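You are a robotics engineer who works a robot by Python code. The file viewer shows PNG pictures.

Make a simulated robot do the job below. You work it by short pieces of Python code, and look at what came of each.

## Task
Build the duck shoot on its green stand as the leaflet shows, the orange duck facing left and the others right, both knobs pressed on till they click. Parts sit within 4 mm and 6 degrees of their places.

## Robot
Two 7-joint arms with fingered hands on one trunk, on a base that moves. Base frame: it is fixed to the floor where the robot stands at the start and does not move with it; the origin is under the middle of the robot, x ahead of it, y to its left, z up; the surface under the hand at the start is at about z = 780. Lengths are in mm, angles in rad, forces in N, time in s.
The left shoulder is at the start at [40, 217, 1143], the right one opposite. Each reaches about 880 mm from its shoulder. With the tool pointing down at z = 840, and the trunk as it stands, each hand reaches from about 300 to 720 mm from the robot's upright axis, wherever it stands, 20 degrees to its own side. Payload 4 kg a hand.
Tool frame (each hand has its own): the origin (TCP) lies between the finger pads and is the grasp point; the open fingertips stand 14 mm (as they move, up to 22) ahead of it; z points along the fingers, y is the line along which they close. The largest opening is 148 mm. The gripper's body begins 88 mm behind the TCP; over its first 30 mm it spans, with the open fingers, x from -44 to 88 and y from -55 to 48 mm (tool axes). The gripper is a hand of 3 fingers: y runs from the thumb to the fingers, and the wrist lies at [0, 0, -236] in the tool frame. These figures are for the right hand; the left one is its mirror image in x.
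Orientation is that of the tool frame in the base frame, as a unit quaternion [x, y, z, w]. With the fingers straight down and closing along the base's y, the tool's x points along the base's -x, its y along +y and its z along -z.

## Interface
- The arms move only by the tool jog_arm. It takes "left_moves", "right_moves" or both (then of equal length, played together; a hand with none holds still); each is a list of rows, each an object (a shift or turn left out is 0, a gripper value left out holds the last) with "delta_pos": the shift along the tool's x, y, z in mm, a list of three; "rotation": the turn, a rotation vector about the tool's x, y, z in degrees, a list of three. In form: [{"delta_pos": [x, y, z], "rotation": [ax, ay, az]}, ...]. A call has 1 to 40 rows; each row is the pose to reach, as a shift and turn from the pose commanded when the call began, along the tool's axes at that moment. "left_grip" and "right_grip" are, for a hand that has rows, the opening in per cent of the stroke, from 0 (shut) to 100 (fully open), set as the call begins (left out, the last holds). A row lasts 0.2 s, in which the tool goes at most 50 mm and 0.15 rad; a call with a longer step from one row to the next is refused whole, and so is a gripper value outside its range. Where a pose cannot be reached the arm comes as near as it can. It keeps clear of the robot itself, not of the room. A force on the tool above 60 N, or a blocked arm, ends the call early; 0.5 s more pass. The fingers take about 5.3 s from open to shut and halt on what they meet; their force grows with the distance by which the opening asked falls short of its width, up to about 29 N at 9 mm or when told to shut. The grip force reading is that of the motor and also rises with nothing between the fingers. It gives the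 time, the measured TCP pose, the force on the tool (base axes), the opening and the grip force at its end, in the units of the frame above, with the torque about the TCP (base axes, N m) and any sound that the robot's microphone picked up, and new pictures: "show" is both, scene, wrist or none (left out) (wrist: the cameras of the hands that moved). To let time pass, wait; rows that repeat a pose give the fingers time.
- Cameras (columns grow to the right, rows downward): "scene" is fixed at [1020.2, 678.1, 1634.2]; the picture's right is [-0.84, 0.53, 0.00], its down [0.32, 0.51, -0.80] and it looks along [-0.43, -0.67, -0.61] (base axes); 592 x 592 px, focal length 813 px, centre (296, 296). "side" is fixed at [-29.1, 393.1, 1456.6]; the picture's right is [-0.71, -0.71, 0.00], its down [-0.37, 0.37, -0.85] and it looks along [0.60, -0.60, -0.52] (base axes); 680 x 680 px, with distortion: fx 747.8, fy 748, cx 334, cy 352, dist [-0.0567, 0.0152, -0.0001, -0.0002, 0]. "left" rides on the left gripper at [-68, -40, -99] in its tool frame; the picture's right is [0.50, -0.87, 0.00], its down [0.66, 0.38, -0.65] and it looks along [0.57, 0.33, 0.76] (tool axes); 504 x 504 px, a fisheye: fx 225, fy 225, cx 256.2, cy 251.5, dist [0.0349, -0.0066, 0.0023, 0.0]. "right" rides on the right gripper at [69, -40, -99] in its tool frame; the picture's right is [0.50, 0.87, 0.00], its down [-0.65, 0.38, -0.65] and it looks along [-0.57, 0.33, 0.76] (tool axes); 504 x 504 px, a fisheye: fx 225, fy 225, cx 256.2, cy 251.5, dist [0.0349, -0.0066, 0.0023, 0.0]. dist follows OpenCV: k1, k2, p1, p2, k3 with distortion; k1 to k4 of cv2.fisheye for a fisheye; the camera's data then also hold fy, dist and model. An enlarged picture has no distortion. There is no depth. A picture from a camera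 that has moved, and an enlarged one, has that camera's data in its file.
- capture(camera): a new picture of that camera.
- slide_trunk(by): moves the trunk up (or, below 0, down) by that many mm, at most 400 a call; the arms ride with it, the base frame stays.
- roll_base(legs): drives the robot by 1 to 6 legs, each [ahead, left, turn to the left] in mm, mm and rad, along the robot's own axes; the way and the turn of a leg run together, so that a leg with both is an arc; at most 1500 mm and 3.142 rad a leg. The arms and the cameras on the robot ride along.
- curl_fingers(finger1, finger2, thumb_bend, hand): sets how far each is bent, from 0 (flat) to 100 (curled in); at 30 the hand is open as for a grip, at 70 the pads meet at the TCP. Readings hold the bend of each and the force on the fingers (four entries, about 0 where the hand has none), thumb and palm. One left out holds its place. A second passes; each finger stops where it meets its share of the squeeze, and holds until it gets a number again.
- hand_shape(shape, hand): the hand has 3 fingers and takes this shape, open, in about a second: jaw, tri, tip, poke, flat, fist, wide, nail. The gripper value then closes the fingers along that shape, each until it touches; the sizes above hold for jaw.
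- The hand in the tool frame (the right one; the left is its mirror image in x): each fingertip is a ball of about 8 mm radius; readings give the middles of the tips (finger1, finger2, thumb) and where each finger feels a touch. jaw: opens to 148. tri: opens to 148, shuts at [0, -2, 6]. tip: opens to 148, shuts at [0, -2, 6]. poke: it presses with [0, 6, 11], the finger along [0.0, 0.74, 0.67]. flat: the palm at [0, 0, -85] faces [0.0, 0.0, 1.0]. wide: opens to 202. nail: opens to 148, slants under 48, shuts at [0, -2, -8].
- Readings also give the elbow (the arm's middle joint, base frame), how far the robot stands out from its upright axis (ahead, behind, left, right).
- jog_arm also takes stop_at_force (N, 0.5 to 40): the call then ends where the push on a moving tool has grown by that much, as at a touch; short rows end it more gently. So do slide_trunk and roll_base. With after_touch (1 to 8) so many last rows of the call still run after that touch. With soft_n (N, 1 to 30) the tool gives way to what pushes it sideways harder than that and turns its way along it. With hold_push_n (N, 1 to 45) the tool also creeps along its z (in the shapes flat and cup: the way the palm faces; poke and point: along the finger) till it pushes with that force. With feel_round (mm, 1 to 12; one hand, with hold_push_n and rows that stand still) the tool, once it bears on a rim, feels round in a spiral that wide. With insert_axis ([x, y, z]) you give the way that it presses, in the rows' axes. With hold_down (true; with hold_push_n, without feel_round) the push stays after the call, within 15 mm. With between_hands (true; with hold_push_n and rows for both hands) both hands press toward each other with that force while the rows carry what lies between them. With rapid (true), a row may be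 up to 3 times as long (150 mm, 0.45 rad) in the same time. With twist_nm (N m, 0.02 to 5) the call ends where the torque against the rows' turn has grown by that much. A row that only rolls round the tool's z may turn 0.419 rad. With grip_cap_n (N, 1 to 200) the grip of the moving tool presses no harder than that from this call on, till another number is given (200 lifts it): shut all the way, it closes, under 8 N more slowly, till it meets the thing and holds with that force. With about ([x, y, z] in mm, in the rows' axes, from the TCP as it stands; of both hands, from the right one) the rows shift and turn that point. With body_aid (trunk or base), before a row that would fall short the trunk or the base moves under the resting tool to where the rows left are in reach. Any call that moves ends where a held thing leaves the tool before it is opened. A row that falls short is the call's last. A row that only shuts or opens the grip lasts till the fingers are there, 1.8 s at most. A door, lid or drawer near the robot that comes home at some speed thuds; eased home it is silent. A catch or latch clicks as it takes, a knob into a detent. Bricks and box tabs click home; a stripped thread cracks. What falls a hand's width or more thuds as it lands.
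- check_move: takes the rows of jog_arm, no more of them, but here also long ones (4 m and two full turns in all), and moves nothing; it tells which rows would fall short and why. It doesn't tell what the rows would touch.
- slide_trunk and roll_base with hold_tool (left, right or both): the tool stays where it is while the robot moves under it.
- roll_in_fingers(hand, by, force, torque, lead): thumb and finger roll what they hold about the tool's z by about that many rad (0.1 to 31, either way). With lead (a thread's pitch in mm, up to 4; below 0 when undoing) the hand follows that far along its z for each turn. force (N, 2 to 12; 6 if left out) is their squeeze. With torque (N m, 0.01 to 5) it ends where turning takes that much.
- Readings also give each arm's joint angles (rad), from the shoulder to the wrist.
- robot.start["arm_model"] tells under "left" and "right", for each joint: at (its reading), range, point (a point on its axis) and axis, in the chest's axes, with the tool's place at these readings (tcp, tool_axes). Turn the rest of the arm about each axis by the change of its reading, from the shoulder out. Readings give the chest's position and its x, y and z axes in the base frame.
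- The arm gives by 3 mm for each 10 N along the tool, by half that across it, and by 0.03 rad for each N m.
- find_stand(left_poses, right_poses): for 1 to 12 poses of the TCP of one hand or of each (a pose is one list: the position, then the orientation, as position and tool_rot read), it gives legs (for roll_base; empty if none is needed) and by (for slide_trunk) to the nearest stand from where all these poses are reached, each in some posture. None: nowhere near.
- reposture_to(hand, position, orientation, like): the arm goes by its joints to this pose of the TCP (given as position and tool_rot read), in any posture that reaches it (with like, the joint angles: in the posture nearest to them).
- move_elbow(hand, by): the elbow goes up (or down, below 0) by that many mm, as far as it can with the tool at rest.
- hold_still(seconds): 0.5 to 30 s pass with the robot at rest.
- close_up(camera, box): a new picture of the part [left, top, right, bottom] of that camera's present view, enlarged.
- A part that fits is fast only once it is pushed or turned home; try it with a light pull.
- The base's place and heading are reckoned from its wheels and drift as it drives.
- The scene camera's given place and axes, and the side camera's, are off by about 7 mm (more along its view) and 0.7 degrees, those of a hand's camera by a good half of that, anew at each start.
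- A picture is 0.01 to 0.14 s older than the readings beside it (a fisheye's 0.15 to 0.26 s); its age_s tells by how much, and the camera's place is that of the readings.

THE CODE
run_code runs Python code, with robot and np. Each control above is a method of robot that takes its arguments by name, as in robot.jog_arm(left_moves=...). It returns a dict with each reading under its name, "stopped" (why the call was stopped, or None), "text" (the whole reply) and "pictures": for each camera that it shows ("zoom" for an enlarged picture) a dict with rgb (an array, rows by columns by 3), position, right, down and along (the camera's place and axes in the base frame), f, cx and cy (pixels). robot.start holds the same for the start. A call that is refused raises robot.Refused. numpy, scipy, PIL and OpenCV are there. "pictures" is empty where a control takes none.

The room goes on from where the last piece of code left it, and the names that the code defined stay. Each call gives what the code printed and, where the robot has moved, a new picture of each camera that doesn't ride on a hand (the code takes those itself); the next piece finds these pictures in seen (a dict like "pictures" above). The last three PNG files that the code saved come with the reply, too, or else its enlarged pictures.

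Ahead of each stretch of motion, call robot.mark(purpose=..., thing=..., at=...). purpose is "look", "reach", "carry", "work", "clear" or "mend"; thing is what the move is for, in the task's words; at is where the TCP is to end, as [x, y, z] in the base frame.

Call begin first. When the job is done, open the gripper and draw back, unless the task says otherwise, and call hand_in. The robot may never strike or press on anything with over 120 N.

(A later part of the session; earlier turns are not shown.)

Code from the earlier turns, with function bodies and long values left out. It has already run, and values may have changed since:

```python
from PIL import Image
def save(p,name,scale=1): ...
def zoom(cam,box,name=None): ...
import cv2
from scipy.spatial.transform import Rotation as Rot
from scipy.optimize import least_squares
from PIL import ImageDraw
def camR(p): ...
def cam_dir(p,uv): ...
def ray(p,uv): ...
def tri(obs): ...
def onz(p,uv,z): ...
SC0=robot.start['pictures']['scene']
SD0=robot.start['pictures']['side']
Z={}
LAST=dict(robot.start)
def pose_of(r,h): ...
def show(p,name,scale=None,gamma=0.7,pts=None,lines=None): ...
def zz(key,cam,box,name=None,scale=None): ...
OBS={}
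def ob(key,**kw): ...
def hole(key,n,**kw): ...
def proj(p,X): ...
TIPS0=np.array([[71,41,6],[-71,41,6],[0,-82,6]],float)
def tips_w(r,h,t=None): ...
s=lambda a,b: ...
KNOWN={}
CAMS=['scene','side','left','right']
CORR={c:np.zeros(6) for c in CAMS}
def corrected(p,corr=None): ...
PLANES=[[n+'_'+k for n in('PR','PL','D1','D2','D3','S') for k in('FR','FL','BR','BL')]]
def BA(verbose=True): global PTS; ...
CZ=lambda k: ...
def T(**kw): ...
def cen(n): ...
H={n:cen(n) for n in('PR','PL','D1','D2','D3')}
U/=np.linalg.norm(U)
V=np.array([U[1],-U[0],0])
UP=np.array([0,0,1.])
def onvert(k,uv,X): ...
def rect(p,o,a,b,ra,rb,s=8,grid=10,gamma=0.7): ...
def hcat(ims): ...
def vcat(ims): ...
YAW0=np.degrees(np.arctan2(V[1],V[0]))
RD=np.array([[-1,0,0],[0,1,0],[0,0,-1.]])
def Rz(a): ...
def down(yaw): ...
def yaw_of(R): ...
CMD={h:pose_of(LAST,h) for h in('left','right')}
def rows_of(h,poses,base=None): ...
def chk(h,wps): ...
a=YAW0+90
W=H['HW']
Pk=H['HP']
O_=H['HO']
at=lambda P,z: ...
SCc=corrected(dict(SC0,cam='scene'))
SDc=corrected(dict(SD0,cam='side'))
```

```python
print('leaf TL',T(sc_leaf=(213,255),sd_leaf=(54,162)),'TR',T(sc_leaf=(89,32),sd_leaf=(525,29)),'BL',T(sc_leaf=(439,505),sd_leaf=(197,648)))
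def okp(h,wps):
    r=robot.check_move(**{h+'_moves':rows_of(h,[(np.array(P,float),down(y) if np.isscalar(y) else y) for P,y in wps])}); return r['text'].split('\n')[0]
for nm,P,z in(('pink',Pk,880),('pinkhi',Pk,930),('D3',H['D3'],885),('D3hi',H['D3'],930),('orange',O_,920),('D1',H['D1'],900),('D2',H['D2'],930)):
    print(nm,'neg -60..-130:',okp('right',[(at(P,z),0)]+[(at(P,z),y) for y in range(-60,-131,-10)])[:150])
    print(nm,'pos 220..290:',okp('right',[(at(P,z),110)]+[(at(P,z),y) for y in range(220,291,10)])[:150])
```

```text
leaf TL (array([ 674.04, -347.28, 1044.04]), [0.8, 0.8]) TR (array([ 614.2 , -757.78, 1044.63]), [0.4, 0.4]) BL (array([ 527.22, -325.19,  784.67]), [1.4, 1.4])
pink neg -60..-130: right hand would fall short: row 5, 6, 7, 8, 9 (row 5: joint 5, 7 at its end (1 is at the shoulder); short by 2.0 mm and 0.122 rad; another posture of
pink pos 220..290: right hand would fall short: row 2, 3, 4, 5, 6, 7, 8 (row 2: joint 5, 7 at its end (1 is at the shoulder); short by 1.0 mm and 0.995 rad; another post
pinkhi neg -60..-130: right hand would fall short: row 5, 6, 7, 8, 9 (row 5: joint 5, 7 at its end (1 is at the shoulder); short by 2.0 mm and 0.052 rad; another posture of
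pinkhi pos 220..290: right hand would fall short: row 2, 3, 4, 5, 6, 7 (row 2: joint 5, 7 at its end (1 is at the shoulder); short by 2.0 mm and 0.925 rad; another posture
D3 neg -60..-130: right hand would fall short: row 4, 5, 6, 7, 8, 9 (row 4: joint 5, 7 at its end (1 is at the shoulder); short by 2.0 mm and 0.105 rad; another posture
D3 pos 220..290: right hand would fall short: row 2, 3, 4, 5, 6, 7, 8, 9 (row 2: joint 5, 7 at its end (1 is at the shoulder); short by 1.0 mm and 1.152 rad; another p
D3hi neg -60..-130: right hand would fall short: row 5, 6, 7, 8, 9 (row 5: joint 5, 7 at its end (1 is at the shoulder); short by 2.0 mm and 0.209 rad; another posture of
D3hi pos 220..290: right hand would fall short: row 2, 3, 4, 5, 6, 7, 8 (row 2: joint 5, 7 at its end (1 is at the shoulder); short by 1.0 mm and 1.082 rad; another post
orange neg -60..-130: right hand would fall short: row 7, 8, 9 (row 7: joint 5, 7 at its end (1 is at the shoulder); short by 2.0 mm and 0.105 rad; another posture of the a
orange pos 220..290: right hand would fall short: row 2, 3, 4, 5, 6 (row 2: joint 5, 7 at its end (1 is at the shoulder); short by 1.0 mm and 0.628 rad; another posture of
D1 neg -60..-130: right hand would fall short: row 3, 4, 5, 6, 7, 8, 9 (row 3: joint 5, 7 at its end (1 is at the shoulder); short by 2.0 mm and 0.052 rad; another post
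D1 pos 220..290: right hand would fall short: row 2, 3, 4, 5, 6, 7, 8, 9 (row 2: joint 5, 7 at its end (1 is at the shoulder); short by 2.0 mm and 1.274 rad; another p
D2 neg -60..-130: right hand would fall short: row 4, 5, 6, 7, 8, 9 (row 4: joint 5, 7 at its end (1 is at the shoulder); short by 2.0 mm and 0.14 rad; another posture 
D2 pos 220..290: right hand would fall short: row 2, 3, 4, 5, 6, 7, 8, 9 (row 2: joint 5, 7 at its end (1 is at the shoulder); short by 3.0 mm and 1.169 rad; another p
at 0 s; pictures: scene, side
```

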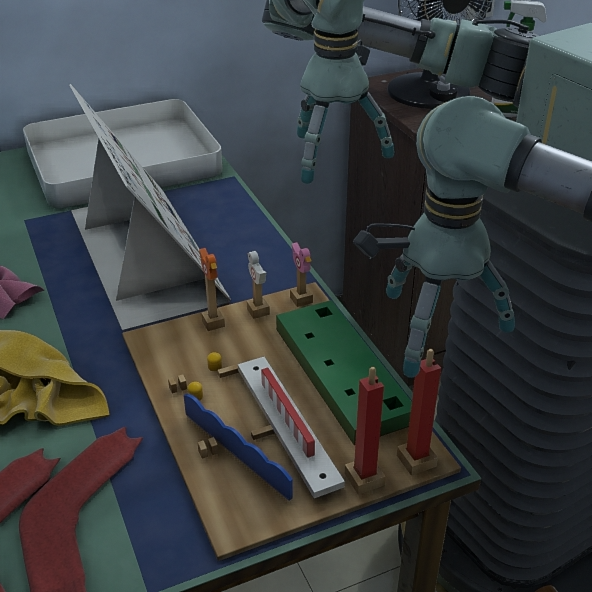

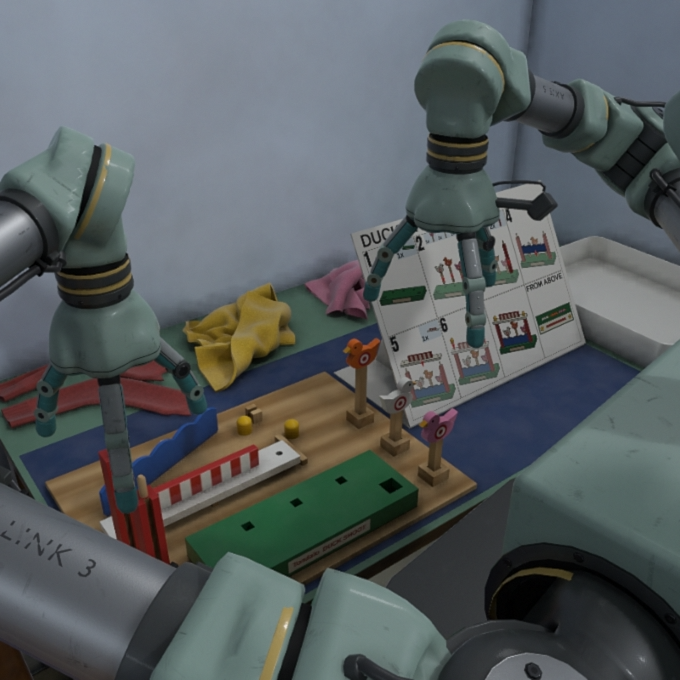

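```python
def path(ctrl,vmax=30.,wmax=7.5,nmin=2,rad=25.):
    """ctrl: list of [x,y,z,yaw]; rounded corners, eased timing"""
    C=np.array(ctrl,float); w=np.array([1,1,1,vmax/wmax]); pts=[C[0]]
    for i in range(1,len(C)-1):
        a,b,c=C[i-1],C[i],C[i+1]; la=np.linalg.norm((a-b)[:3])+1e-9; lc=np.linalg.norm((c-b)[:3])+1e-9
        r=rad[i-1] if np.ndim(rad) else rad
        p0=b+(a-b)*min(r/la,0.5 if i>1 else 1); p2=b+(c-b)*min(r/lc,0.5 if i<len(C)-2 else 1)
        for t in np.linspace(0,1,15): pts.append((1-t)**2*p0+2*t*(1-t)*b+t*t*p2)
    pts.append(C[-1]); pts=np.array(pts); d=np.diff(pts,axis=0)
    s=np.r_[0,np.cumsum(np.maximum(np.linalg.norm(d[:,:3],axis=1),np.abs(d[:,3])*w[3])+1e-9)]
    n=max(nmin,1)
    while True:
        k=np.arange(n)+0.5; v=np.minimum(1,np.minimum(k,n-k)/3.0)
        if s[-1]*v.max()/v.sum()<=vmax*v.max()+1e-6 or n>=40: break
        n+=1
    ss=np.cumsum(v)/v.sum()*s[-1]
    return np.array([np.interp(ss,s,pts[:,j]) for j in range(4)]).T
TILT={'left':np.eye(3),'right':np.eye(3)}
YAW={'left':0.,'right':0.}
def cur(h): return np.r_[CMD[h][0],YAW[h]]
def state(r,h):
    P,R=pose_of(r,h); e=Rot.from_matrix(R@CMD[h][1].T).as_rotvec()*1000
    print(h,'t',r['clock'],'P',P,'err',P-CMD[h][0],'rot err mrad',e,'F',r[h+'_ft_force'],'M',r[h+'_wrist_torque'],'w',r[h+'_gripper_width'],'gf',r[h+'_grip_force'],'ff',r[h+'_finger forces'],'tips',r[h+'_fingertips'],'stopped',r['stopped'])
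STD=set(robot.start.keys())
def go(left=None,right=None,quiet=False,**kw):
    global LAST
    args={};ends={}
    n=max(len(p) for p in(left,right) if p is not None)
    for h,p in(('left',left),('right',right)):
        if p is None: continue
        p=list(p)+[p[-1]]*(n-len(p))
        poses=[(np.array(q[:3],float),TILT[h]@down(q[3])) for q in p]
        args[h+'_moves']=rows_of(h,poses); ends[h]=(poses[-1],p[-1][3])
    r=robot.jog_arm(**args,**kw); LAST=r
    for h in ends:
        CMD[h],YAW[h]=ends[h]
        state(r,h)
    ex={k:v for k,v in r.items() if k not in STD}
    if ex: print('  extra',ex)
    return r
def pct(w): return w/148*100
p4=lambda P,z,y:[P[0],P[1],z,y]
print(okp('left',[(at(PTS['Q_tip'],960),YAW0),(at(PTS['Q_tip'],1010),YAW0),(at(H['PR'],1010),YAW0-90),(at(H['PR'],965),YAW0-90),(at(H['PR'],1030),YAW0-90),(at(PTS['A_tip'],1030),YAW0-90),(at(PTS['A_tip'],960),YAW0-90),(at(H['PL'],1010),YAW0),(at(H['PL'],965),YAW0)]))
YD=YAW0-30
gW=H['HW']-4.67*V
pr=path([cur('right'),p4(gW,1000,YD),p4(gW,958,YD)],nmin=20,rad=40)
pl=path([cur('left'),p4(PTS['Q_tip']+2.5*U,1037,YAW0)],nmin=20)
print(len(pr),len(pl))
robot.mark(purpose='reach',thing='white duck',at=[float(x) for x in at(gW,878)])
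r=go(left=pl,right=pr,left_grip=pct(55),right_grip=pct(42))
print(r['text'])
zz('sd_rh2','side',[330,200,500,370],'a.png')
def cap(key,cam,name=None,scale=2):
    r=robot.capture(camera=cam); p=dict(r['pictures'][cam]); p['cam']=cam
    if cam in('left','right'): p['tool']=pose_of(LAST,cam)
    Z[key]=p
    if name: show(p,name,scale)
    return p
p=cap('r2','right','b.png'); P,R=p['tool']; print(R.T@(p['position']-P))
```

```text
left hand would fall short: row 3, 4, 5 (row 3: the arm would meet the other arm; short by 38.0 mm and 0.192 rad; another posture of the arm reaches the last pose; with body_aid the robot looks for a place from which the rows are in reach)
20 20
left t 5.2 P [ 487.7  136.9 1040.3] err [-0.72  0.57  3.3 ] rot err mrad [ 0.    0.   -0.29] F [0.6, -0.1, -0.4] M [-0.02, 0.0, 0.0] w 56.2 gf 0.1 ff [0.0, 0.0, 0.0, 0.0, 0.1, 0.0] tips [[-30.0, 17.3, 6.7], [30.0, 18.2, 5.3], [-0.3, -36.2, 5.4]] stopped None
right t 5.2 P [ 501.6 -265.8  958.9] err [0.59 0.21 0.9 ] rot err mrad [-3.2  -3.12  1.23] F [0.3, -0.4, 0.0] M [0.02, -0.01, 0.03] w 42.2 gf 0.0 ff [0.0, 0.0, 0.0, 0.0, 0.0, 0.0] tips [[24.8, 13.7, 6.1], [-25.3, 13.8, 6.1], [-0.5, -29.3, 6.3]] stopped None
  extra {"left joints allow a turn about the tool's z of": [1.745, -4.712], "right joints allow a turn about the tool's z of": [0.873, -5.585]}
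clock: 5.2
left_position: [487.7, 136.9, 1040.3]
left_tool_rot: [0.072, 0.997, 0.0, 0.0]
left_ft_force: [0.6, -0.1, -0.4]
left_wrist_torque: [-0.02, 0.0, 0.0]
left_gripper_width: 56.2
left_grip_force: 0.1
left_shape: jaw
left_bend: [55.0, 55.0, 55.0]
left_finger forces: [0.0, 0.0, 0.0, 0.0, 0.1, 0.0]
left_fingertips: [[-30.0, 17.3, 6.7], [30.0, 18.2, 5.3], [-0.3, -36.2, 5.4]]
left_joint angles: [1.887, 0.552, -1.599, 1.728, -1.972, 2.042, -1.215]
left_elbow: [351.2, 381.8, 1244.4]
right_position: [501.6, -265.8, 958.9]
right_tool_rot: [0.327, 0.945, -0.001, 0.002]
right_ft_force: [0.3, -0.4, 0.0]
right_wrist_torque: [0.02, -0.01, 0.03]
right_gripper_width: 42.2
right_grip_force: 0.0
right_shape: jaw
right_bend: [59.0, 59.0, 58.0]
right_finger forces: [0.0, 0.0, 0.0, 0.0, 0.0, 0.0]
right_fingertips: [[24.8, 13.7, 6.1], [-25.3, 13.8, 6.1], [-0.5, -29.3, 6.3]]
right_joint angles: [1.491, 0.817, -1.272, 1.763, -2.417, 2.285, 2.34]
right_elbow: [310.7, -466.0, 1129.0]
left joints allow a turn about the tool's z of: [1.745, -4.712]
right joints allow a turn about the tool's z of: [0.873, -5.585]
trunk travel left (down, up): [-313.0, 192.0]
robot x, y, heading: [3.9, 0.5, -0.0]
stands out: [575.0, 276.0, 446.0, 539.0]
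chest position: [6.5, -0.1, 1141.3]
chest axes: [[1.0, 0.0, -0.0047], [0.0, 1.0, 0.0005], [0.0047, -0.0005, 1.0]]
[ 68.73 -40.06 -98.88]
at 5 s; pictures: scene, side, a.png, b.png
```

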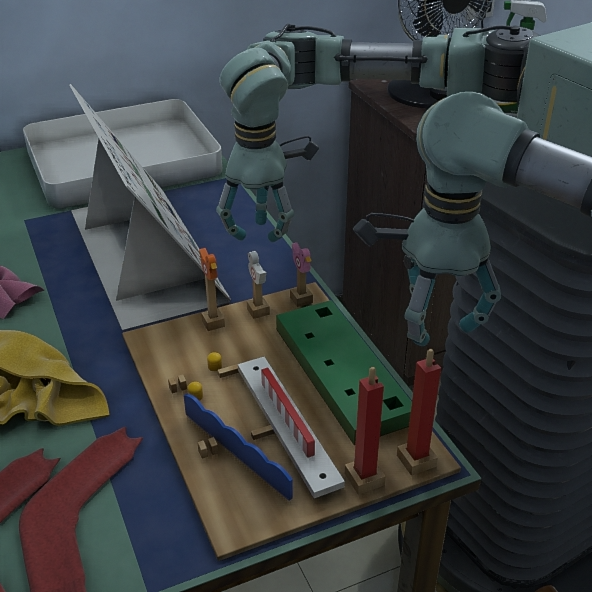

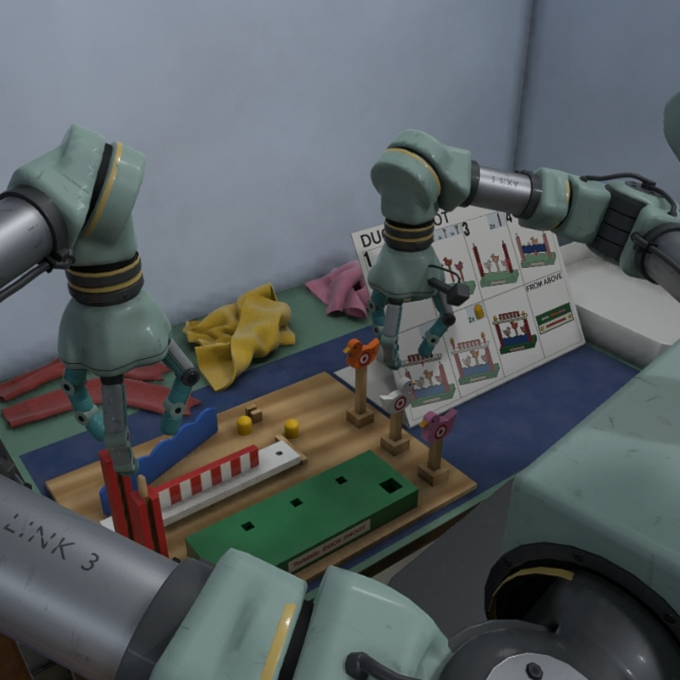

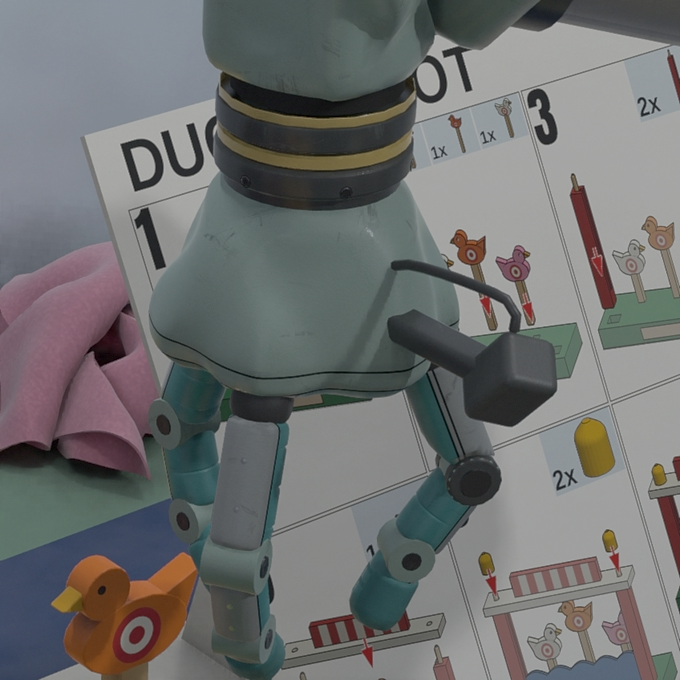

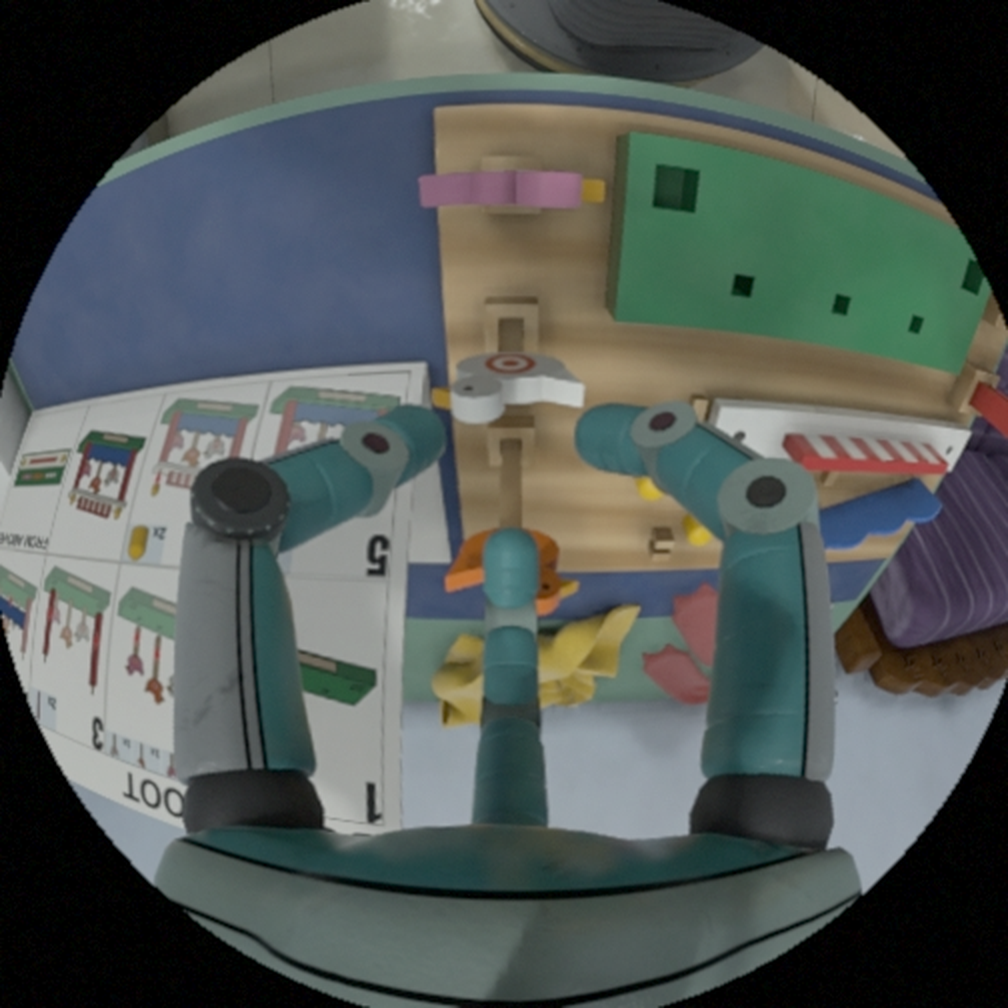

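```python
def pred(key,names):
    p=CZ(key); out={}
    for n in names:
        uv=proj(p,PTS[n])[0]
        if 0<uv[0]<p['rgb'].shape[1] and 0<uv[1]<p['rgb'].shape[0]: out[n]=tuple(np.round(uv,0).astype(int).tolist())
    return out
zz('r2_a','right',[210,135,300,225],'a.png'); print(pred('r2_a',PTS))
zz('r2_b','right',[295,60,405,170],'b.png'); print(pred('r2_b',PTS))
p=zz('sc_rh2','scene',[205,130,325,250]); show(p,'c.png',pts=proj(corrected(p),tips_w(LAST,'right')))
print(proj(CZ('sd_rh2'),tips_w(LAST,'right')))
for k in('r_st1','l_st1'):
    P,R=Z[k]['tool']; print(k,R.T@(Z[k]['position']-P), Rot.from_matrix(R.T@camR(Z[k])).as_rotvec()*1000)
p=cap('l2','left'); P,R=p['tool']; print(R.T@(p['position']-P),Rot.from_matrix(R.T@camR(p)).as_rotvec()*1000)
p=Z['r2']; P,R=p['tool']; print(R.T@(p['position']-P),Rot.from_matrix(R.T@camR(p)).as_rotvec()*1000)
```

```text
{'HO_FL': (315, 453), 'HW_BR': (191, 258), 'HW_BL': (323, 256), 'HW_FL': (329, 116), 'HW_FR': (184, 117), 'Wt': (253, 283), 'We': (148, 350)}
{'PR_FR': (145, 206), 'PR_BR': (127, 293), 'PR_FL': (213, 206), 'PR_BL': (192, 293), 'D3_FR': (239, 387), 'D3_BR': (226, 423), 'D3_FL': (271, 388), 'D3_BL': (257, 423), 'D2_FR': (419, 388), 'D2_BR': (400, 423), 'D2_FL': (451, 388), 'D2_BL': (431, 423), 'S_BR': (60, 477), 'S_FR': (112, 139), 'B_FR': (91, 153)}
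[[259.81 647.86]
 [231.74 569.  ]
 [373.91 600.05]]
r_st1 [  68.52  -40.54 -100.88] [-647.87 -373.43  999.08]
l_st1 [ -68.52  -38.04 -100.04] [ -643.13   369.83 -1000.27]
[-67.56 -40.11 -98.8 ] [ -646.79   372.5  -1000.08]
[ 68.73 -40.06 -98.88] [-645.1  -369.94 1001.42]
at 5 s; pictures: a.png, b.png, c.png
```

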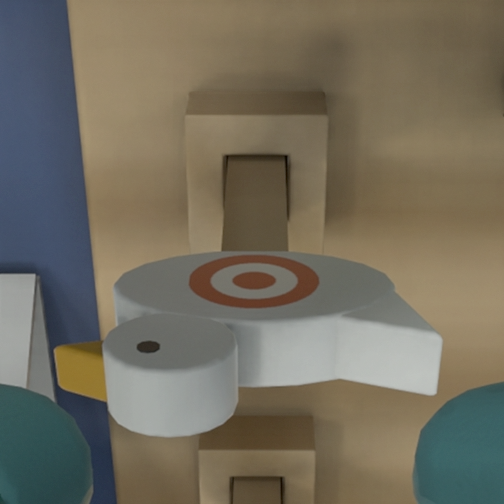

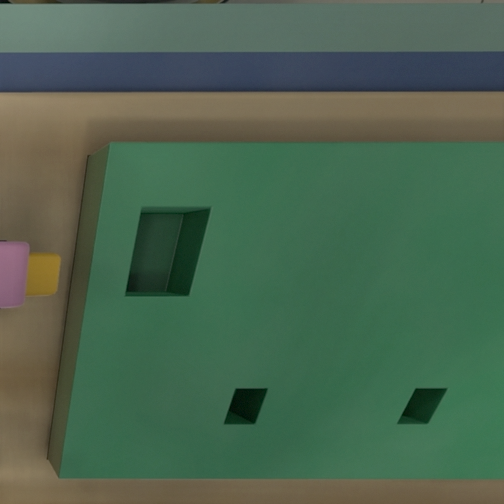

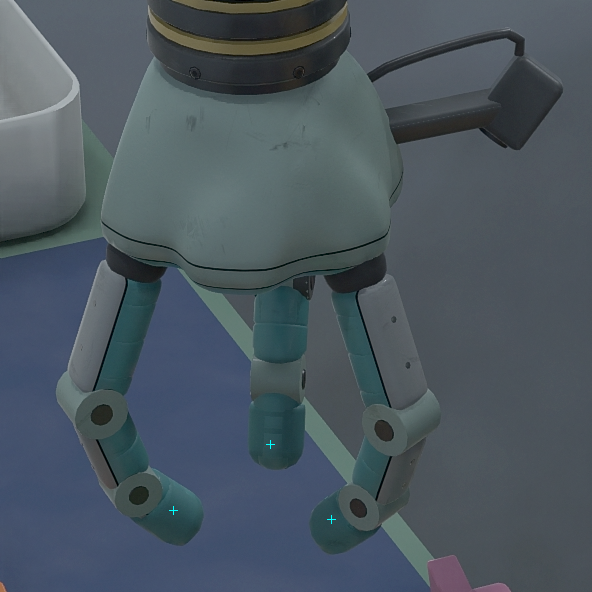

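```python
ob('r2_a',HW_FL=(328,114),HW_FR=(186,114),Wt=(254,280),We=(148,347),HO_FL=(314,450),HO_FR=(199,450))
hole('r2_b','PR',FR=(141,207),BR=(125,296),FL=(211,207),BL=(189,296)); hole('r2_b','D3',FR=(236,388),BR=(224,424),FL=(268,388),BL=(255,424)); hole('r2_b','D2',FR=(416,388),BR=(397,424),FL=(447,388),BL=(428,424)); hole('r2_b','S',FR=(110,142),BR=(60,479))
for n in KNOWN: KNOWN[n]=(KNOWN[n][0],np.array([1.2,1.2,3.]))
BA()
def upd():
    global U,V,YAW0
    for n in('PR','PL','D1','D2','D3'): H[n]=cen(n)
    U=H['PL']-H['PR'];U[2]=0;U/=np.linalg.norm(U);V=np.array([U[1],-U[0],0]);YAW0=np.degrees(np.arctan2(V[1],V[0]))
    zt=np.mean([PTS[n][2] for n in PTS if n[:3] in('HO_','HW_','HP_')])
    for n in('HO','HW','HP'):
        H[n]=np.mean([np.mean([onz(CZ(kk),uv,zt) for kk,uv in OBS[n+'_'+k].items()],axis=0) for k in('FR','FL','BR','BL')],axis=0)
    print(H,YAW0,np.linalg.norm(H['PL']-H['PR']))
upd()
for n in('Ot','Wt','Pt'): print(n,PTS[n]+6*V)
def onplane(k,uv,P,n):
    o,d=ray(CZ(k),uv); return o+d*((P-o)@n)/(d@n)
P,R=pose_of(LAST,'right')
for az,pts in((150+YD,[(383,430),(358,508)]),(30+YD,[(101,414),(139,495)])):
    e=np.array([np.cos(np.radians(az)),np.sin(np.radians(az)),0]); n=np.cross(UP,e)
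    if n@(SC0['position']-P)<0:n=-n
    for uv in pts:
        X=onplane('sc_rh2',uv,P+10*n,n)-P; print(az,'r',X@e,'up',X[2])
```

```text
rms 0.2659685968140397 {'scene': array([-0.94,  4.34, -8.36,  8.32, -4.27, -2.29]), 'side': array([ 1.88, -3.59, -0.1 ,  3.85,  2.02, -3.15]), 'left': array([-1.26, -0.91,  1.06, -1.  , -2.56,  5.96]), 'right': array([-0.11, -2.66,  5.44,  7.63,  0.75,  0.9 ])}
{'PR': array([ 433.76, -176.07,  819.89]), 'PL': array([466.53,  51.4 , 819.97]), 'D1': array([505.54,   0.32, 819.92]), 'D2': array([495.57, -68.88, 819.92]), 'D3': array([ 485.64, -138.1 ,  819.91]), 'HO': array([ 584.15, -278.31,  807.73]), 'HW': array([ 505.42, -267.11,  807.73]), 'HP': array([ 426.32, -255.79,  807.73])} -8.198926376297678 229.81681911883226
Ot [ 585.06 -279.24  902.12]
Wt [ 505.33 -267.38  870.69]
Pt [ 426.5  -256.35  870.52]
111.75528096233099 r 56.809685124347936 up 42.40298122072386
111.75528096233099 r 46.730844438152076 up 10.726799133515783
-8.244719037669014 r 54.91869641699786 up 41.88782481636417
-8.244719037669014 r 44.18264349452166 up 10.034040255510035
at 5 s; pictures: none, as the robot has not moved
```

```python
def mark(purpose,thing,P): robot.mark(purpose=purpose,thing=thing,at=[float(x) for x in P[:3]])
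YD=YAW0-30
DK={n:at((H['H'+n]+PTS[n+'t']+6*V)/2,PTS[n+'t'][2]) for n in 'OWP'}
gW=at(DK['W']-4.67*V,877.5)
mark('reach','white duck',gW)
r=go(right=path([cur('right'),p4(gW-[0.4,0.1,0],877,YD)],vmax=20))
zz('r3','right',[190,170,320,300],'a.png')
zz('sd3','side',[345,340,465,460],'b.png')
```

```text
right t 7.2 P [ 499.3 -265.   878.6] err [-1.05  1.68  1.6 ] rot err mrad [-0.65 -1.89  2.32] F [0.3, 0.2, -0.6] M [0.0, 0.01, 0.04] w 42.2 gf 0.1 ff [0.0, 0.1, 0.0, 0.0, 0.1, 0.1] tips [[24.8, 13.7, 6.1], [-25.3, 13.8, 6.1], [-0.5, -29.3, 6.3]] stopped None
  extra {"right joints allow a turn about the tool's z of": [0.873, -5.76]}
at 7 s; pictures: scene, side, a.png, b.png
```

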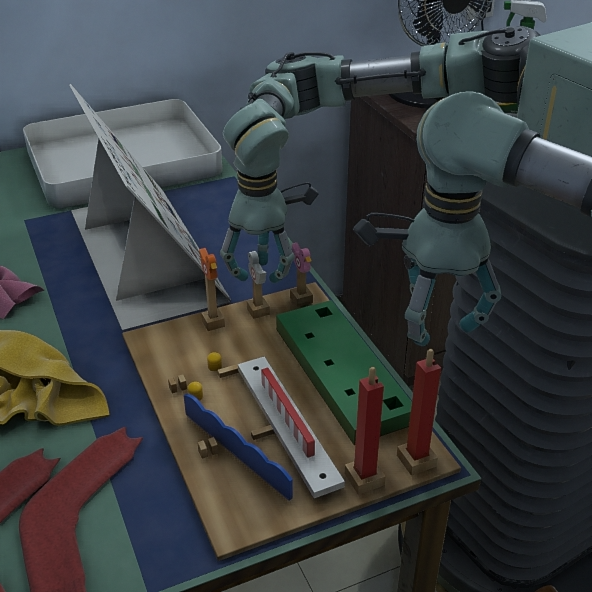

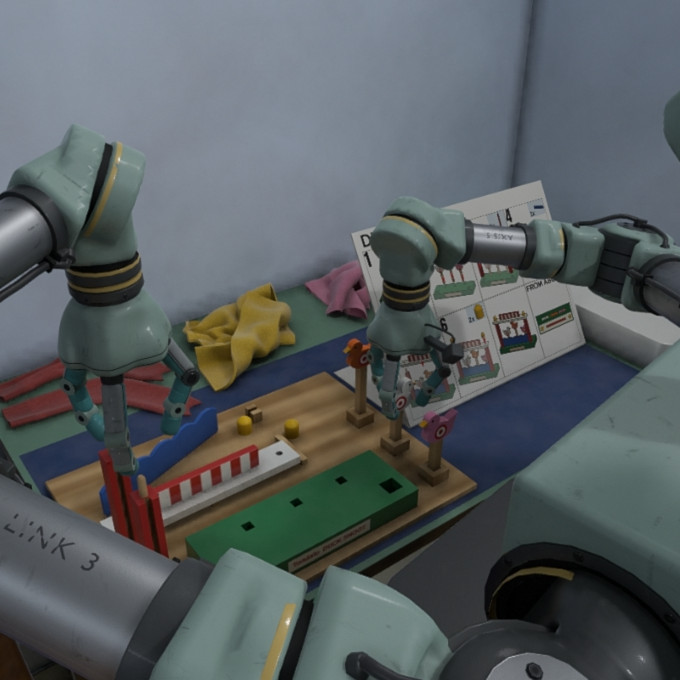

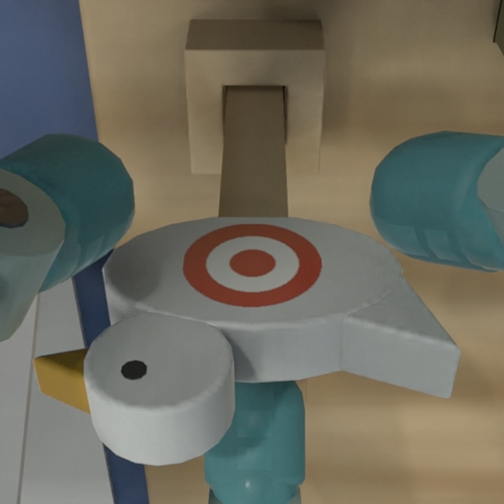

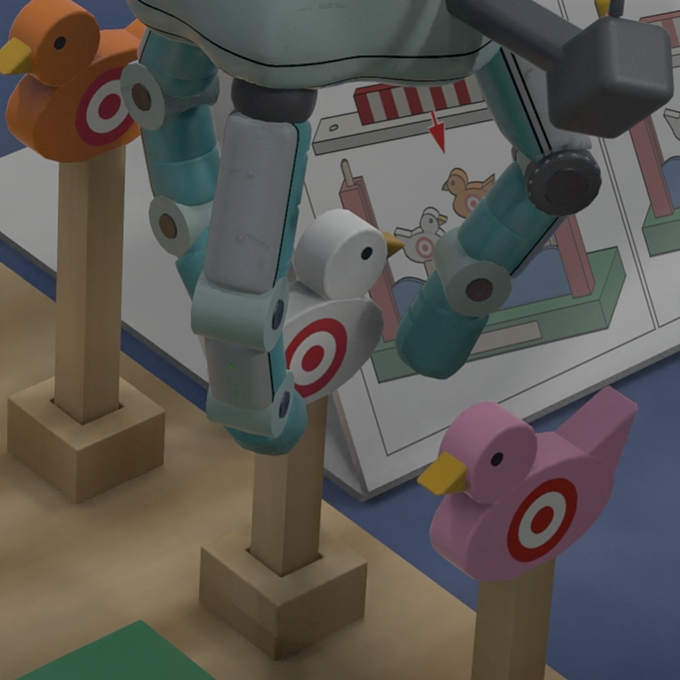

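```python
print(pred('r3',PTS))
az=np.radians(30); el=np.arcsin(0.756)
CAMOFF={'right':np.array([68.55,-39.58,-99.2]),'left':np.array([-68.45,-39.55,-99.2])}
def camrot(h):
    s=1 if h=='right' else -1
    al=np.array([-s*np.cos(az)*np.cos(el),np.sin(az)*np.cos(el),np.sin(el)]); ri=np.array([0.5,s*np.cos(az),0]); return np.array([ri,np.cross(al,ri),al]).T
def tool_from(p):
    R=camR(p)@camrot(p['cam']).T; return p['position']-R@CAMOFF[p['cam']],R
for k in('r_st1','r2','r3','l_st1','l2'):
    P,R=tool_from(Z[k]); print(k,P,Z[k]['tool'][0],Rot.from_matrix(R@Z[k]['tool'][1].T).as_rotvec()*1000)
print(CMD['right'][0])
for i in range(2): print(cap('tmp','right')['position'])
r=go(right=[cur('right')],right_grip=0,grip_cap_n=16)
zz('r4','right',[190,170,320,300],'a.png')
zz('sd4','side',[345,340,465,460],'b.png')
zz('sc4','scene',[205,225,305,325],'c.png')
print(tool_from(Z['r4'])[0])
```

```text
{'HO_BR': (208, 410), 'HO_BL': (307, 411), 'HO_FL': (311, 337), 'HO_FR': (205, 337), 'HW_BR': (195, 179), 'HW_BL': (322, 177), 'HW_FL': (330, 54), 'HW_FR': (189, 53), 'Wt': (257, 269), 'We': (139, 379)}
r_st1 [ 400.82 -211.17 1089.42] [ 400.7 -210.4 1087.6] [ 0.85 -1.51  1.49]
r2 [ 500.96 -265.81  958.39] [ 501.6 -265.8  958.9] [2.35 2.04 0.36]
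r3 [ 499.52 -266.53  880.25] [ 499.3 -265.   878.6] [-3.12  0.5   0.64]
l_st1 [ 492.4   144.38 1037.52] [ 491.9  142.9 1037. ] [-1.28 -3.83 -1.32]
l2 [ 486.79  136.58 1039.93] [ 487.7  136.9 1040.3] [ 0.6  -0.04 -0.82]
[ 500.35 -266.68  877.  ]
[ 421.  -255.1  979.3]
[ 421.  -255.1  979.3]
right t 9.5 P [ 499.2 -265.1  878.5] err [-1.15  1.58  1.5 ] rot err mrad [-1.31 -3.78  2.32] F [1.5, 0.8, -0.3] M [0.0, 0.03, -0.01] w 12.7 gf 16.4 ff [13.9, 15.0, 0.1, 0.1, 12.6, 0.1] tips [[5.9, 0.7, 3.1], [-15.5, 9.5, 4.9], [-0.8, -8.4, 4.1]] stopped None
  extra {'left_mean force': [0.0, -0.22, 0.07], 'right_mean force': [0.24, 0.0, 0.06], 'right_touch': [[1.6, 0.4, 3.4], [-10.4, 6.0, 5.9], [-0.4, -5.1, 3.8]], "right joints allow a turn about the tool's z of": [0.873, -5.76]}
[ 499.39 -266.45  880.21]
at 10 s; pictures: scene, side, a.png, b.png, c.png
```

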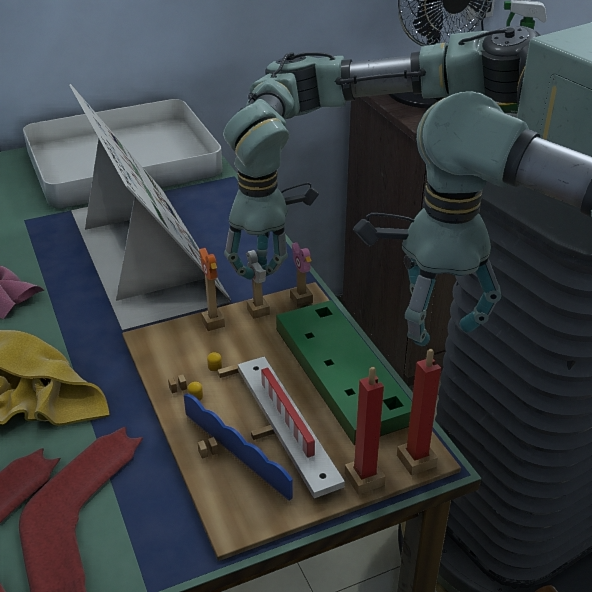

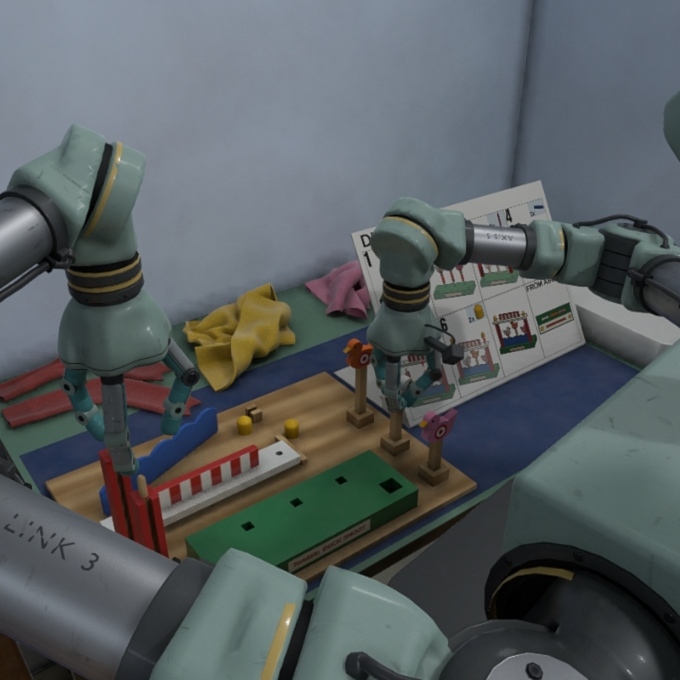

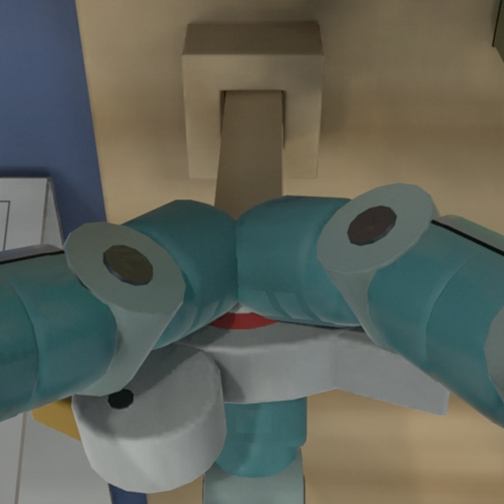

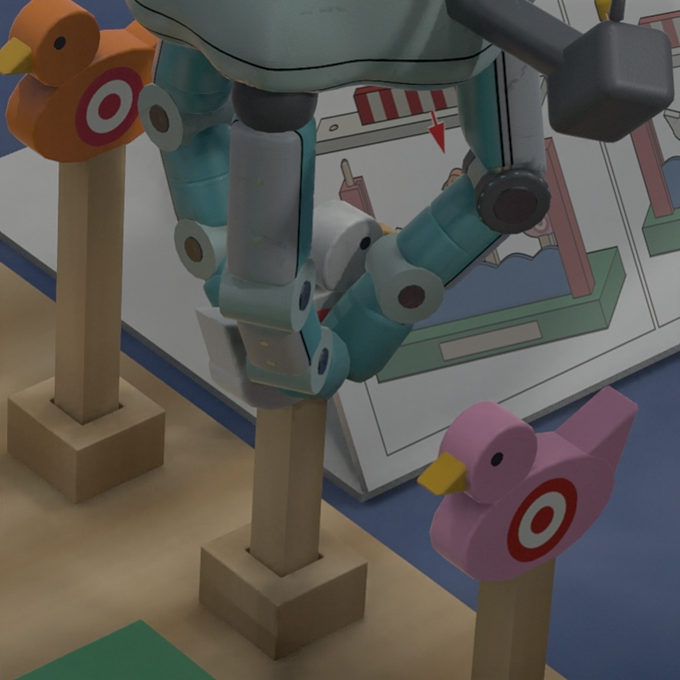

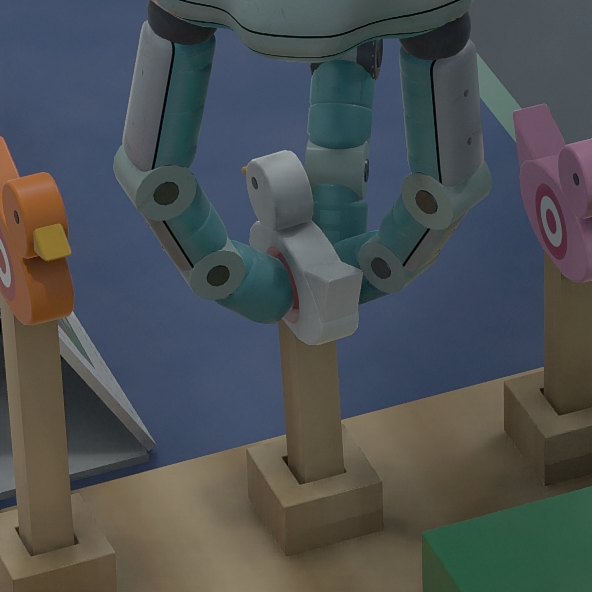

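```python
tgt=at(H['D1']-6*V,927)
mark('carry','white duck',at(tgt,883))
c=cur('right')
p1=np.array([c+[0,0,dz,0] for dz in(3,9,18)])
p2=path([p1[-1],p4(c,935,YD),p4(tgt,935,YD),p4(tgt,924,YD)],vmax=35,rad=[25,30])
r=go(right=np.r_[p1,p2])
zz('r5','right',[190,130,320,260],'a.png')
def around(cam,X,half):
    p=corrected(dict(SC0 if cam=='scene' else SD0,cam=cam)); u,v=proj(p,X)[0]; return [u-half,v-half,u+half,v+half]
zz('sd5','side',around('side',at(H['D1'],880),65),'b.png')
zz('sc5','scene',around('scene',at(H['D1'],880),55),'c.png')
print(tool_from(Z['r5'])[0])
```

```text
right t 13.9 P [500.5   2.4 925.6] err [0.9  1.22 1.6 ] rot err mrad [ 1.24 -2.54  0.43] F [0.2, -0.7, -0.3] M [-0.02, -0.01, -0.04] w 12.3 gf 16.0 ff [16.1, 17.1, 0.1, 0.0, 11.5, 0.0] tips [[6.4, 2.3, 4.0], [-16.0, 8.3, 4.5], [-0.1, -8.3, 2.8]] stopped None
  extra {'right_touch': [[1.1, 2.0, 5.5], [-10.7, 6.8, 5.1], [-1.1, -4.3, 4.8]], "right joints allow a turn about the tool's z of": [0.349, -5.934]}
[498.79   0.86 924.77]
at 14 s; pictures: scene, side, a.png, b.png, c.png
```

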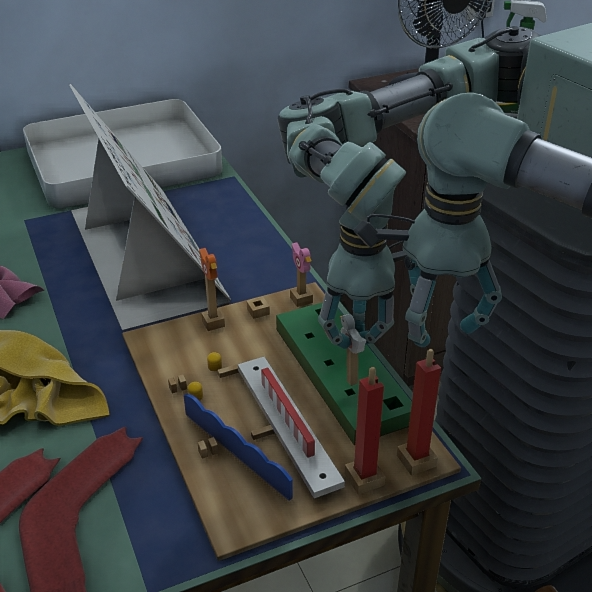

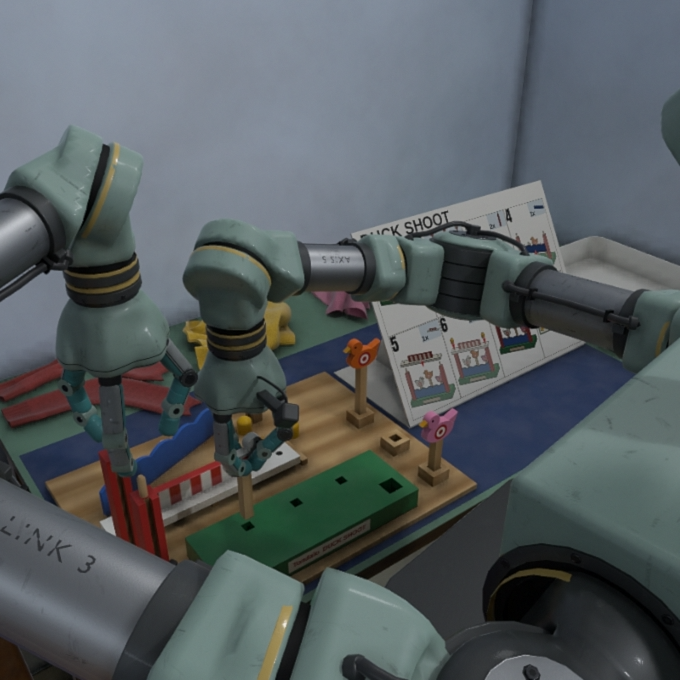

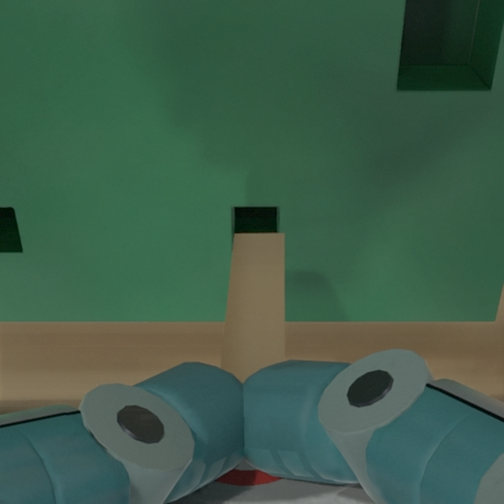

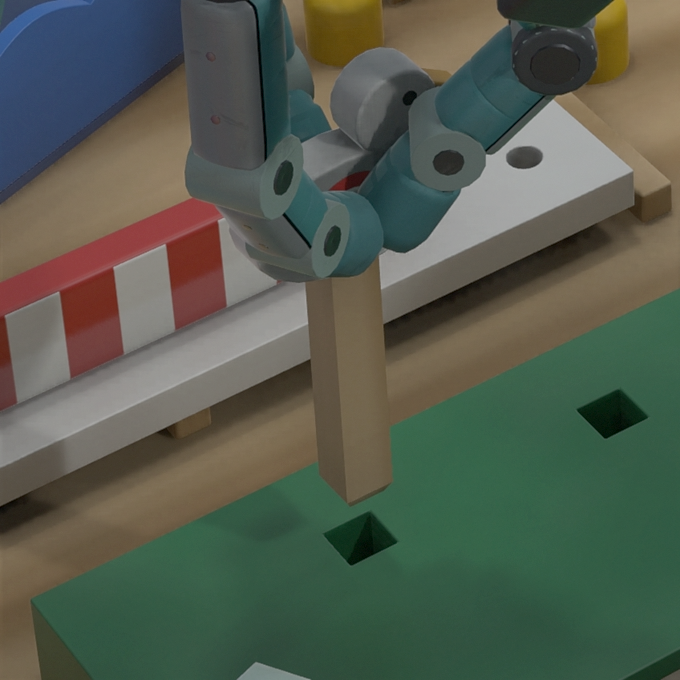

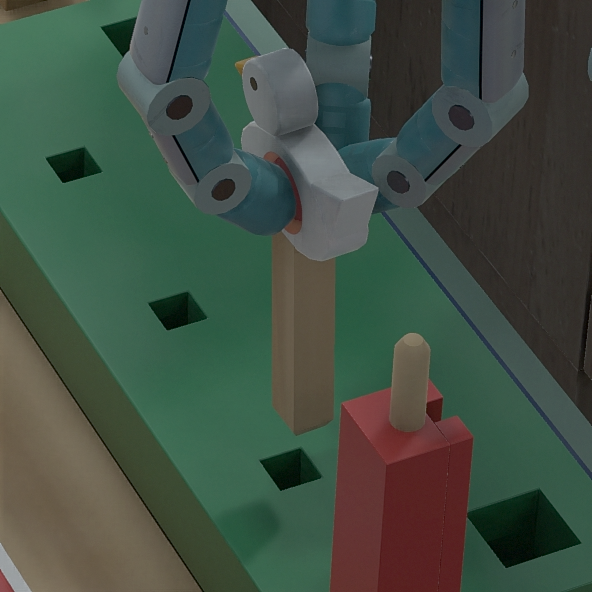

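```python
from scipy.ndimage import map_coordinates, gaussian_filter1d
def box_edges(x0,x1,y0,y1,z0,z1,which='vtb'):
    E=[];X=np.array([1,0,0.]);Y=np.array([0,1,0.]);Zv=UP
    if 'v' in which:
        for x,sx in((x0,-1),(x1,1)):
            for y,sy in((y0,-1),(y1,1)): E.append(([x,y,z0],[x,y,z1],[sx*X,sy*Y]))
    for c,z,sz in(('b',z0,-1),('t',z1,1)):
        if c in which:
            for x,sx in((x0,-1),(x1,1)): E.append(([x,y0,z],[x,y1,z],[sx*X,sz*Zv]))
            for y,sy in((y0,-1),(y1,1)): E.append(([x0,y,z],[x1,y,z],[sy*Y,sz*Zv]))
    return E
def samples(p,E,P,R,step=1.5):
    A=[];D=[];c=R.T@(p['position']-P)
    for a,b,ns in E:
        a=np.array(a,float);b=np.array(b,float);m=(a+b)/2;w=(c-m)/np.linalg.norm(c-m)
        if ns and not any(n@w>0.03 for n in ns): continue
        L=np.linalg.norm(b-a);n=int(np.clip(L/step,1,30))
        for t in (np.arange(n)+1)/(n+1): A.append(a+(b-a)*t);D.append((b-a)/L)
    return np.array(A),np.array(D)
def find_edges(p,A,D,P,R,search):
    u=proj(p,P+A@R.T);t=proj(p,P+(A+D*.1)@R.T)-u;t/=np.linalg.norm(t,axis=1)[:,None];n=np.c_[-t[:,1],t[:,0]]
    im=(np.asarray(p['rgb'])/255.)**0.7*255; s=np.arange(-search-3,search+3.01,0.25); a=np.arange(-2,2.1,1)
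    G=u[:,None,None]+s[None,:,None,None]*n[:,None,None]+a[None,None,:,None]*t[:,None,None]-0.5
    pr=np.stack([map_coordinates(im[...,c],[G[...,1],G[...,0]],order=1,mode='nearest').mean(2) for c in range(3)],-1)
    g=np.linalg.norm(gaussian_filter1d(pr,3,axis=1,order=1),axis=2)*4
    w=g*np.exp(-0.5*(s/search)**2)*(np.abs(s)<=search); i=w.argmax(1); gm=g[np.arange(len(i)),i]
    ok=(gm>1.8)&(np.abs(s[i])<search-0.2)&(u>4).all(1)&(u[:,0]<im.shape[1]-4)&(u[:,1]<im.shape[0]-4)
    return (u+n*s[i][:,None]),n,ok
def fit(views,P,R,searches=(8,5,3,3),prior=(5,5,5,100,100,100),verbose=True):
    """views: list of (picture, edges)"""
    P0=np.array(P,float);R0=R.copy();x=np.zeros(6)
    pose=lambda x:(P0+x[:3],Rot.from_rotvec(x[3:]/1000).as_matrix()@R0)
    for se in searches:
        P,R=pose(x);M=[]
        for p,E in views:
            A,D=samples(p,E,P,R);q,n,ok=find_edges(p,A,D,P,R,se);M.append((p,A[ok],q[ok],n[ok]))
        def f(x):
            P,R=pose(x); return np.concatenate([((proj(p,P+A@R.T)-q)*n).sum(1) for p,A,q,n in M if len(A)]+[x/np.array(prior)])
        s=least_squares(f,x,loss='cauchy',f_scale=se/5);x=s.x
    if verbose: print('fit n',[len(m[1]) for m in M],'med res',np.median(np.abs(s.fun[:-6])).round(2),'dx',x)
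    return pose(x)
def overlay(p,items,crop=None,scale=1):
    a=((np.asarray(p['rgb'])/255.)**0.7*255).astype(np.uint8);im=Image.fromarray(a)
    if crop is not None:
        u=proj(p,crop[0])[0];h=crop[1];box=[int(u[0]-h),int(u[1]-h),int(u[0]-h)+2*h,int(u[1]-h)+2*h];im=im.crop(box);o=np.array(box[:2])
    else:o=np.zeros(2)
    im=im.resize((int(im.width*scale),int(im.height*scale)),Image.LANCZOS);d=ImageDraw.Draw(im)
    for E,P,R in items:
        A,D=samples(p,E,P,R)
        for u in (proj(p,P+A@R.T)-o)*scale: d.ellipse([u[0]-1,u[1]-1,u[0]+.5,u[1]+.5],fill=(0,255,255))
    return im
def sq(cx,cy,h,z=0): return box_edges(cx-h,cx+h,cy-h,cy+h,z-1,z,'t')
SP=(H['PL']+H['PR'])/2; SR=Rz(YAW0)
for n in('D1','D2','D3','PL','PR'): print(n,SR.T@(H[n]-SP))
for k in('FR','FL','BR','BL'): print(k,SR.T@(PTS['S_'+k]-SP))
LOC={'D1':(46,70),'D2':(46,0),'D3':(46,-70),'PL':(0,115),'PR':(0,-115)}
def stand_edges(names=LOC,outline=True): return sum([sq(*LOC[n],6.4 if n[0]=='D' else 11.4) for n in names],[])+(box_edges(-26,74,-140,140,-1,0,'t') if outline else [])
SP,SR=fit([(CZ(k),stand_edges(outline=False)) for k in('sc_st1','sc_st2','sd_st1','sd_st2','sc5','sd5')],SP,SR,searches=(4,3,3),prior=(5,5,5,.01,.01,100))
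print(SP,Rot.from_matrix(SR).as_rotvec(degrees=True))
def hp(n,z=0): return SP+SR@np.array([*LOC[n],z],float)
def relock(key,E=None,prior=(1.,1.,1.,2.5,2.5,2.5)):
    p=CZ(key);o=p['position'];E=E or stand_edges()
    E2=[(SP+SR@np.array(a,float)-o,SP+SR@np.array(b,float)-o,[SR@n for n in ns]) for a,b,ns in E]
    P,R=fit([(p,E2)],o,np.eye(3),prior=prior)
    q=dict(p);q['position']=o+R.T@(o-P);q['right'],q['down'],q['along']=(R.T@camR(p)).T;return q
print(T(sd5=(347,502),r5=(284,233),sc5=(333,421)))
STK=box_edges(-6,6,-6,6,0,55,'vb')
pr5=relock('r5')
vs=[(CZ('sd5'),STK),(CZ('sc5'),STK),(pr5,box_edges(-6,6,-6,6,0,45,'vb'))]
P,R=fit(vs,T(sd5=(347,502),sc5=(333,421))[0]+6*V-6*U,SR)
print('stick in stand frame',SR.T@(P-hp('D1')),'rot deg',Rot.from_matrix(SR.T@R).as_rotvec(degrees=True))
hcat([overlay(p,[(E,P,R),(stand_edges(),SP,SR)],(P+[0,0,15],170),1.5) for p,E in vs]).save('a.png')
```

```text
D1 [45.89 69.92 -0.01]
D2 [45.89  0.   -0.01]
D3 [ 45.93 -69.92  -0.02]
PL [ -0.   114.91   0.04]
PR [   0.   -114.91   -0.04]
FR [ -25.82 -139.7    -0.16]
FL [-25.56 139.63  -0.13]
BR [  73.3  -139.53   -0.04]
BL [ 73.64 139.51  -0.16]
fit n [140, 117, 92, 71, 189, 64] med res 0.25 dx [-0.03  0.09 -0.08  0.   -0.   -0.29]
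[450.12 -62.25 819.86] [ 0.   -0.   -8.22]
(array([498.71,   8.06, 840.47]), [0.4, 0.4, 0.4])
fit n [80] med res 0.23 dx [ 2.35 -0.69 -1.16 -0.04  8.88 -0.27]
fit n [105, 106, 68] med res 0.25 dx [-0.24  0.1  -0.42 28.78 26.81 28.46]
stick in stand frame [-2.12  1.02 20.52] rot deg [1.41 1.76 1.63]
at 14 s; pictures: a.png
```

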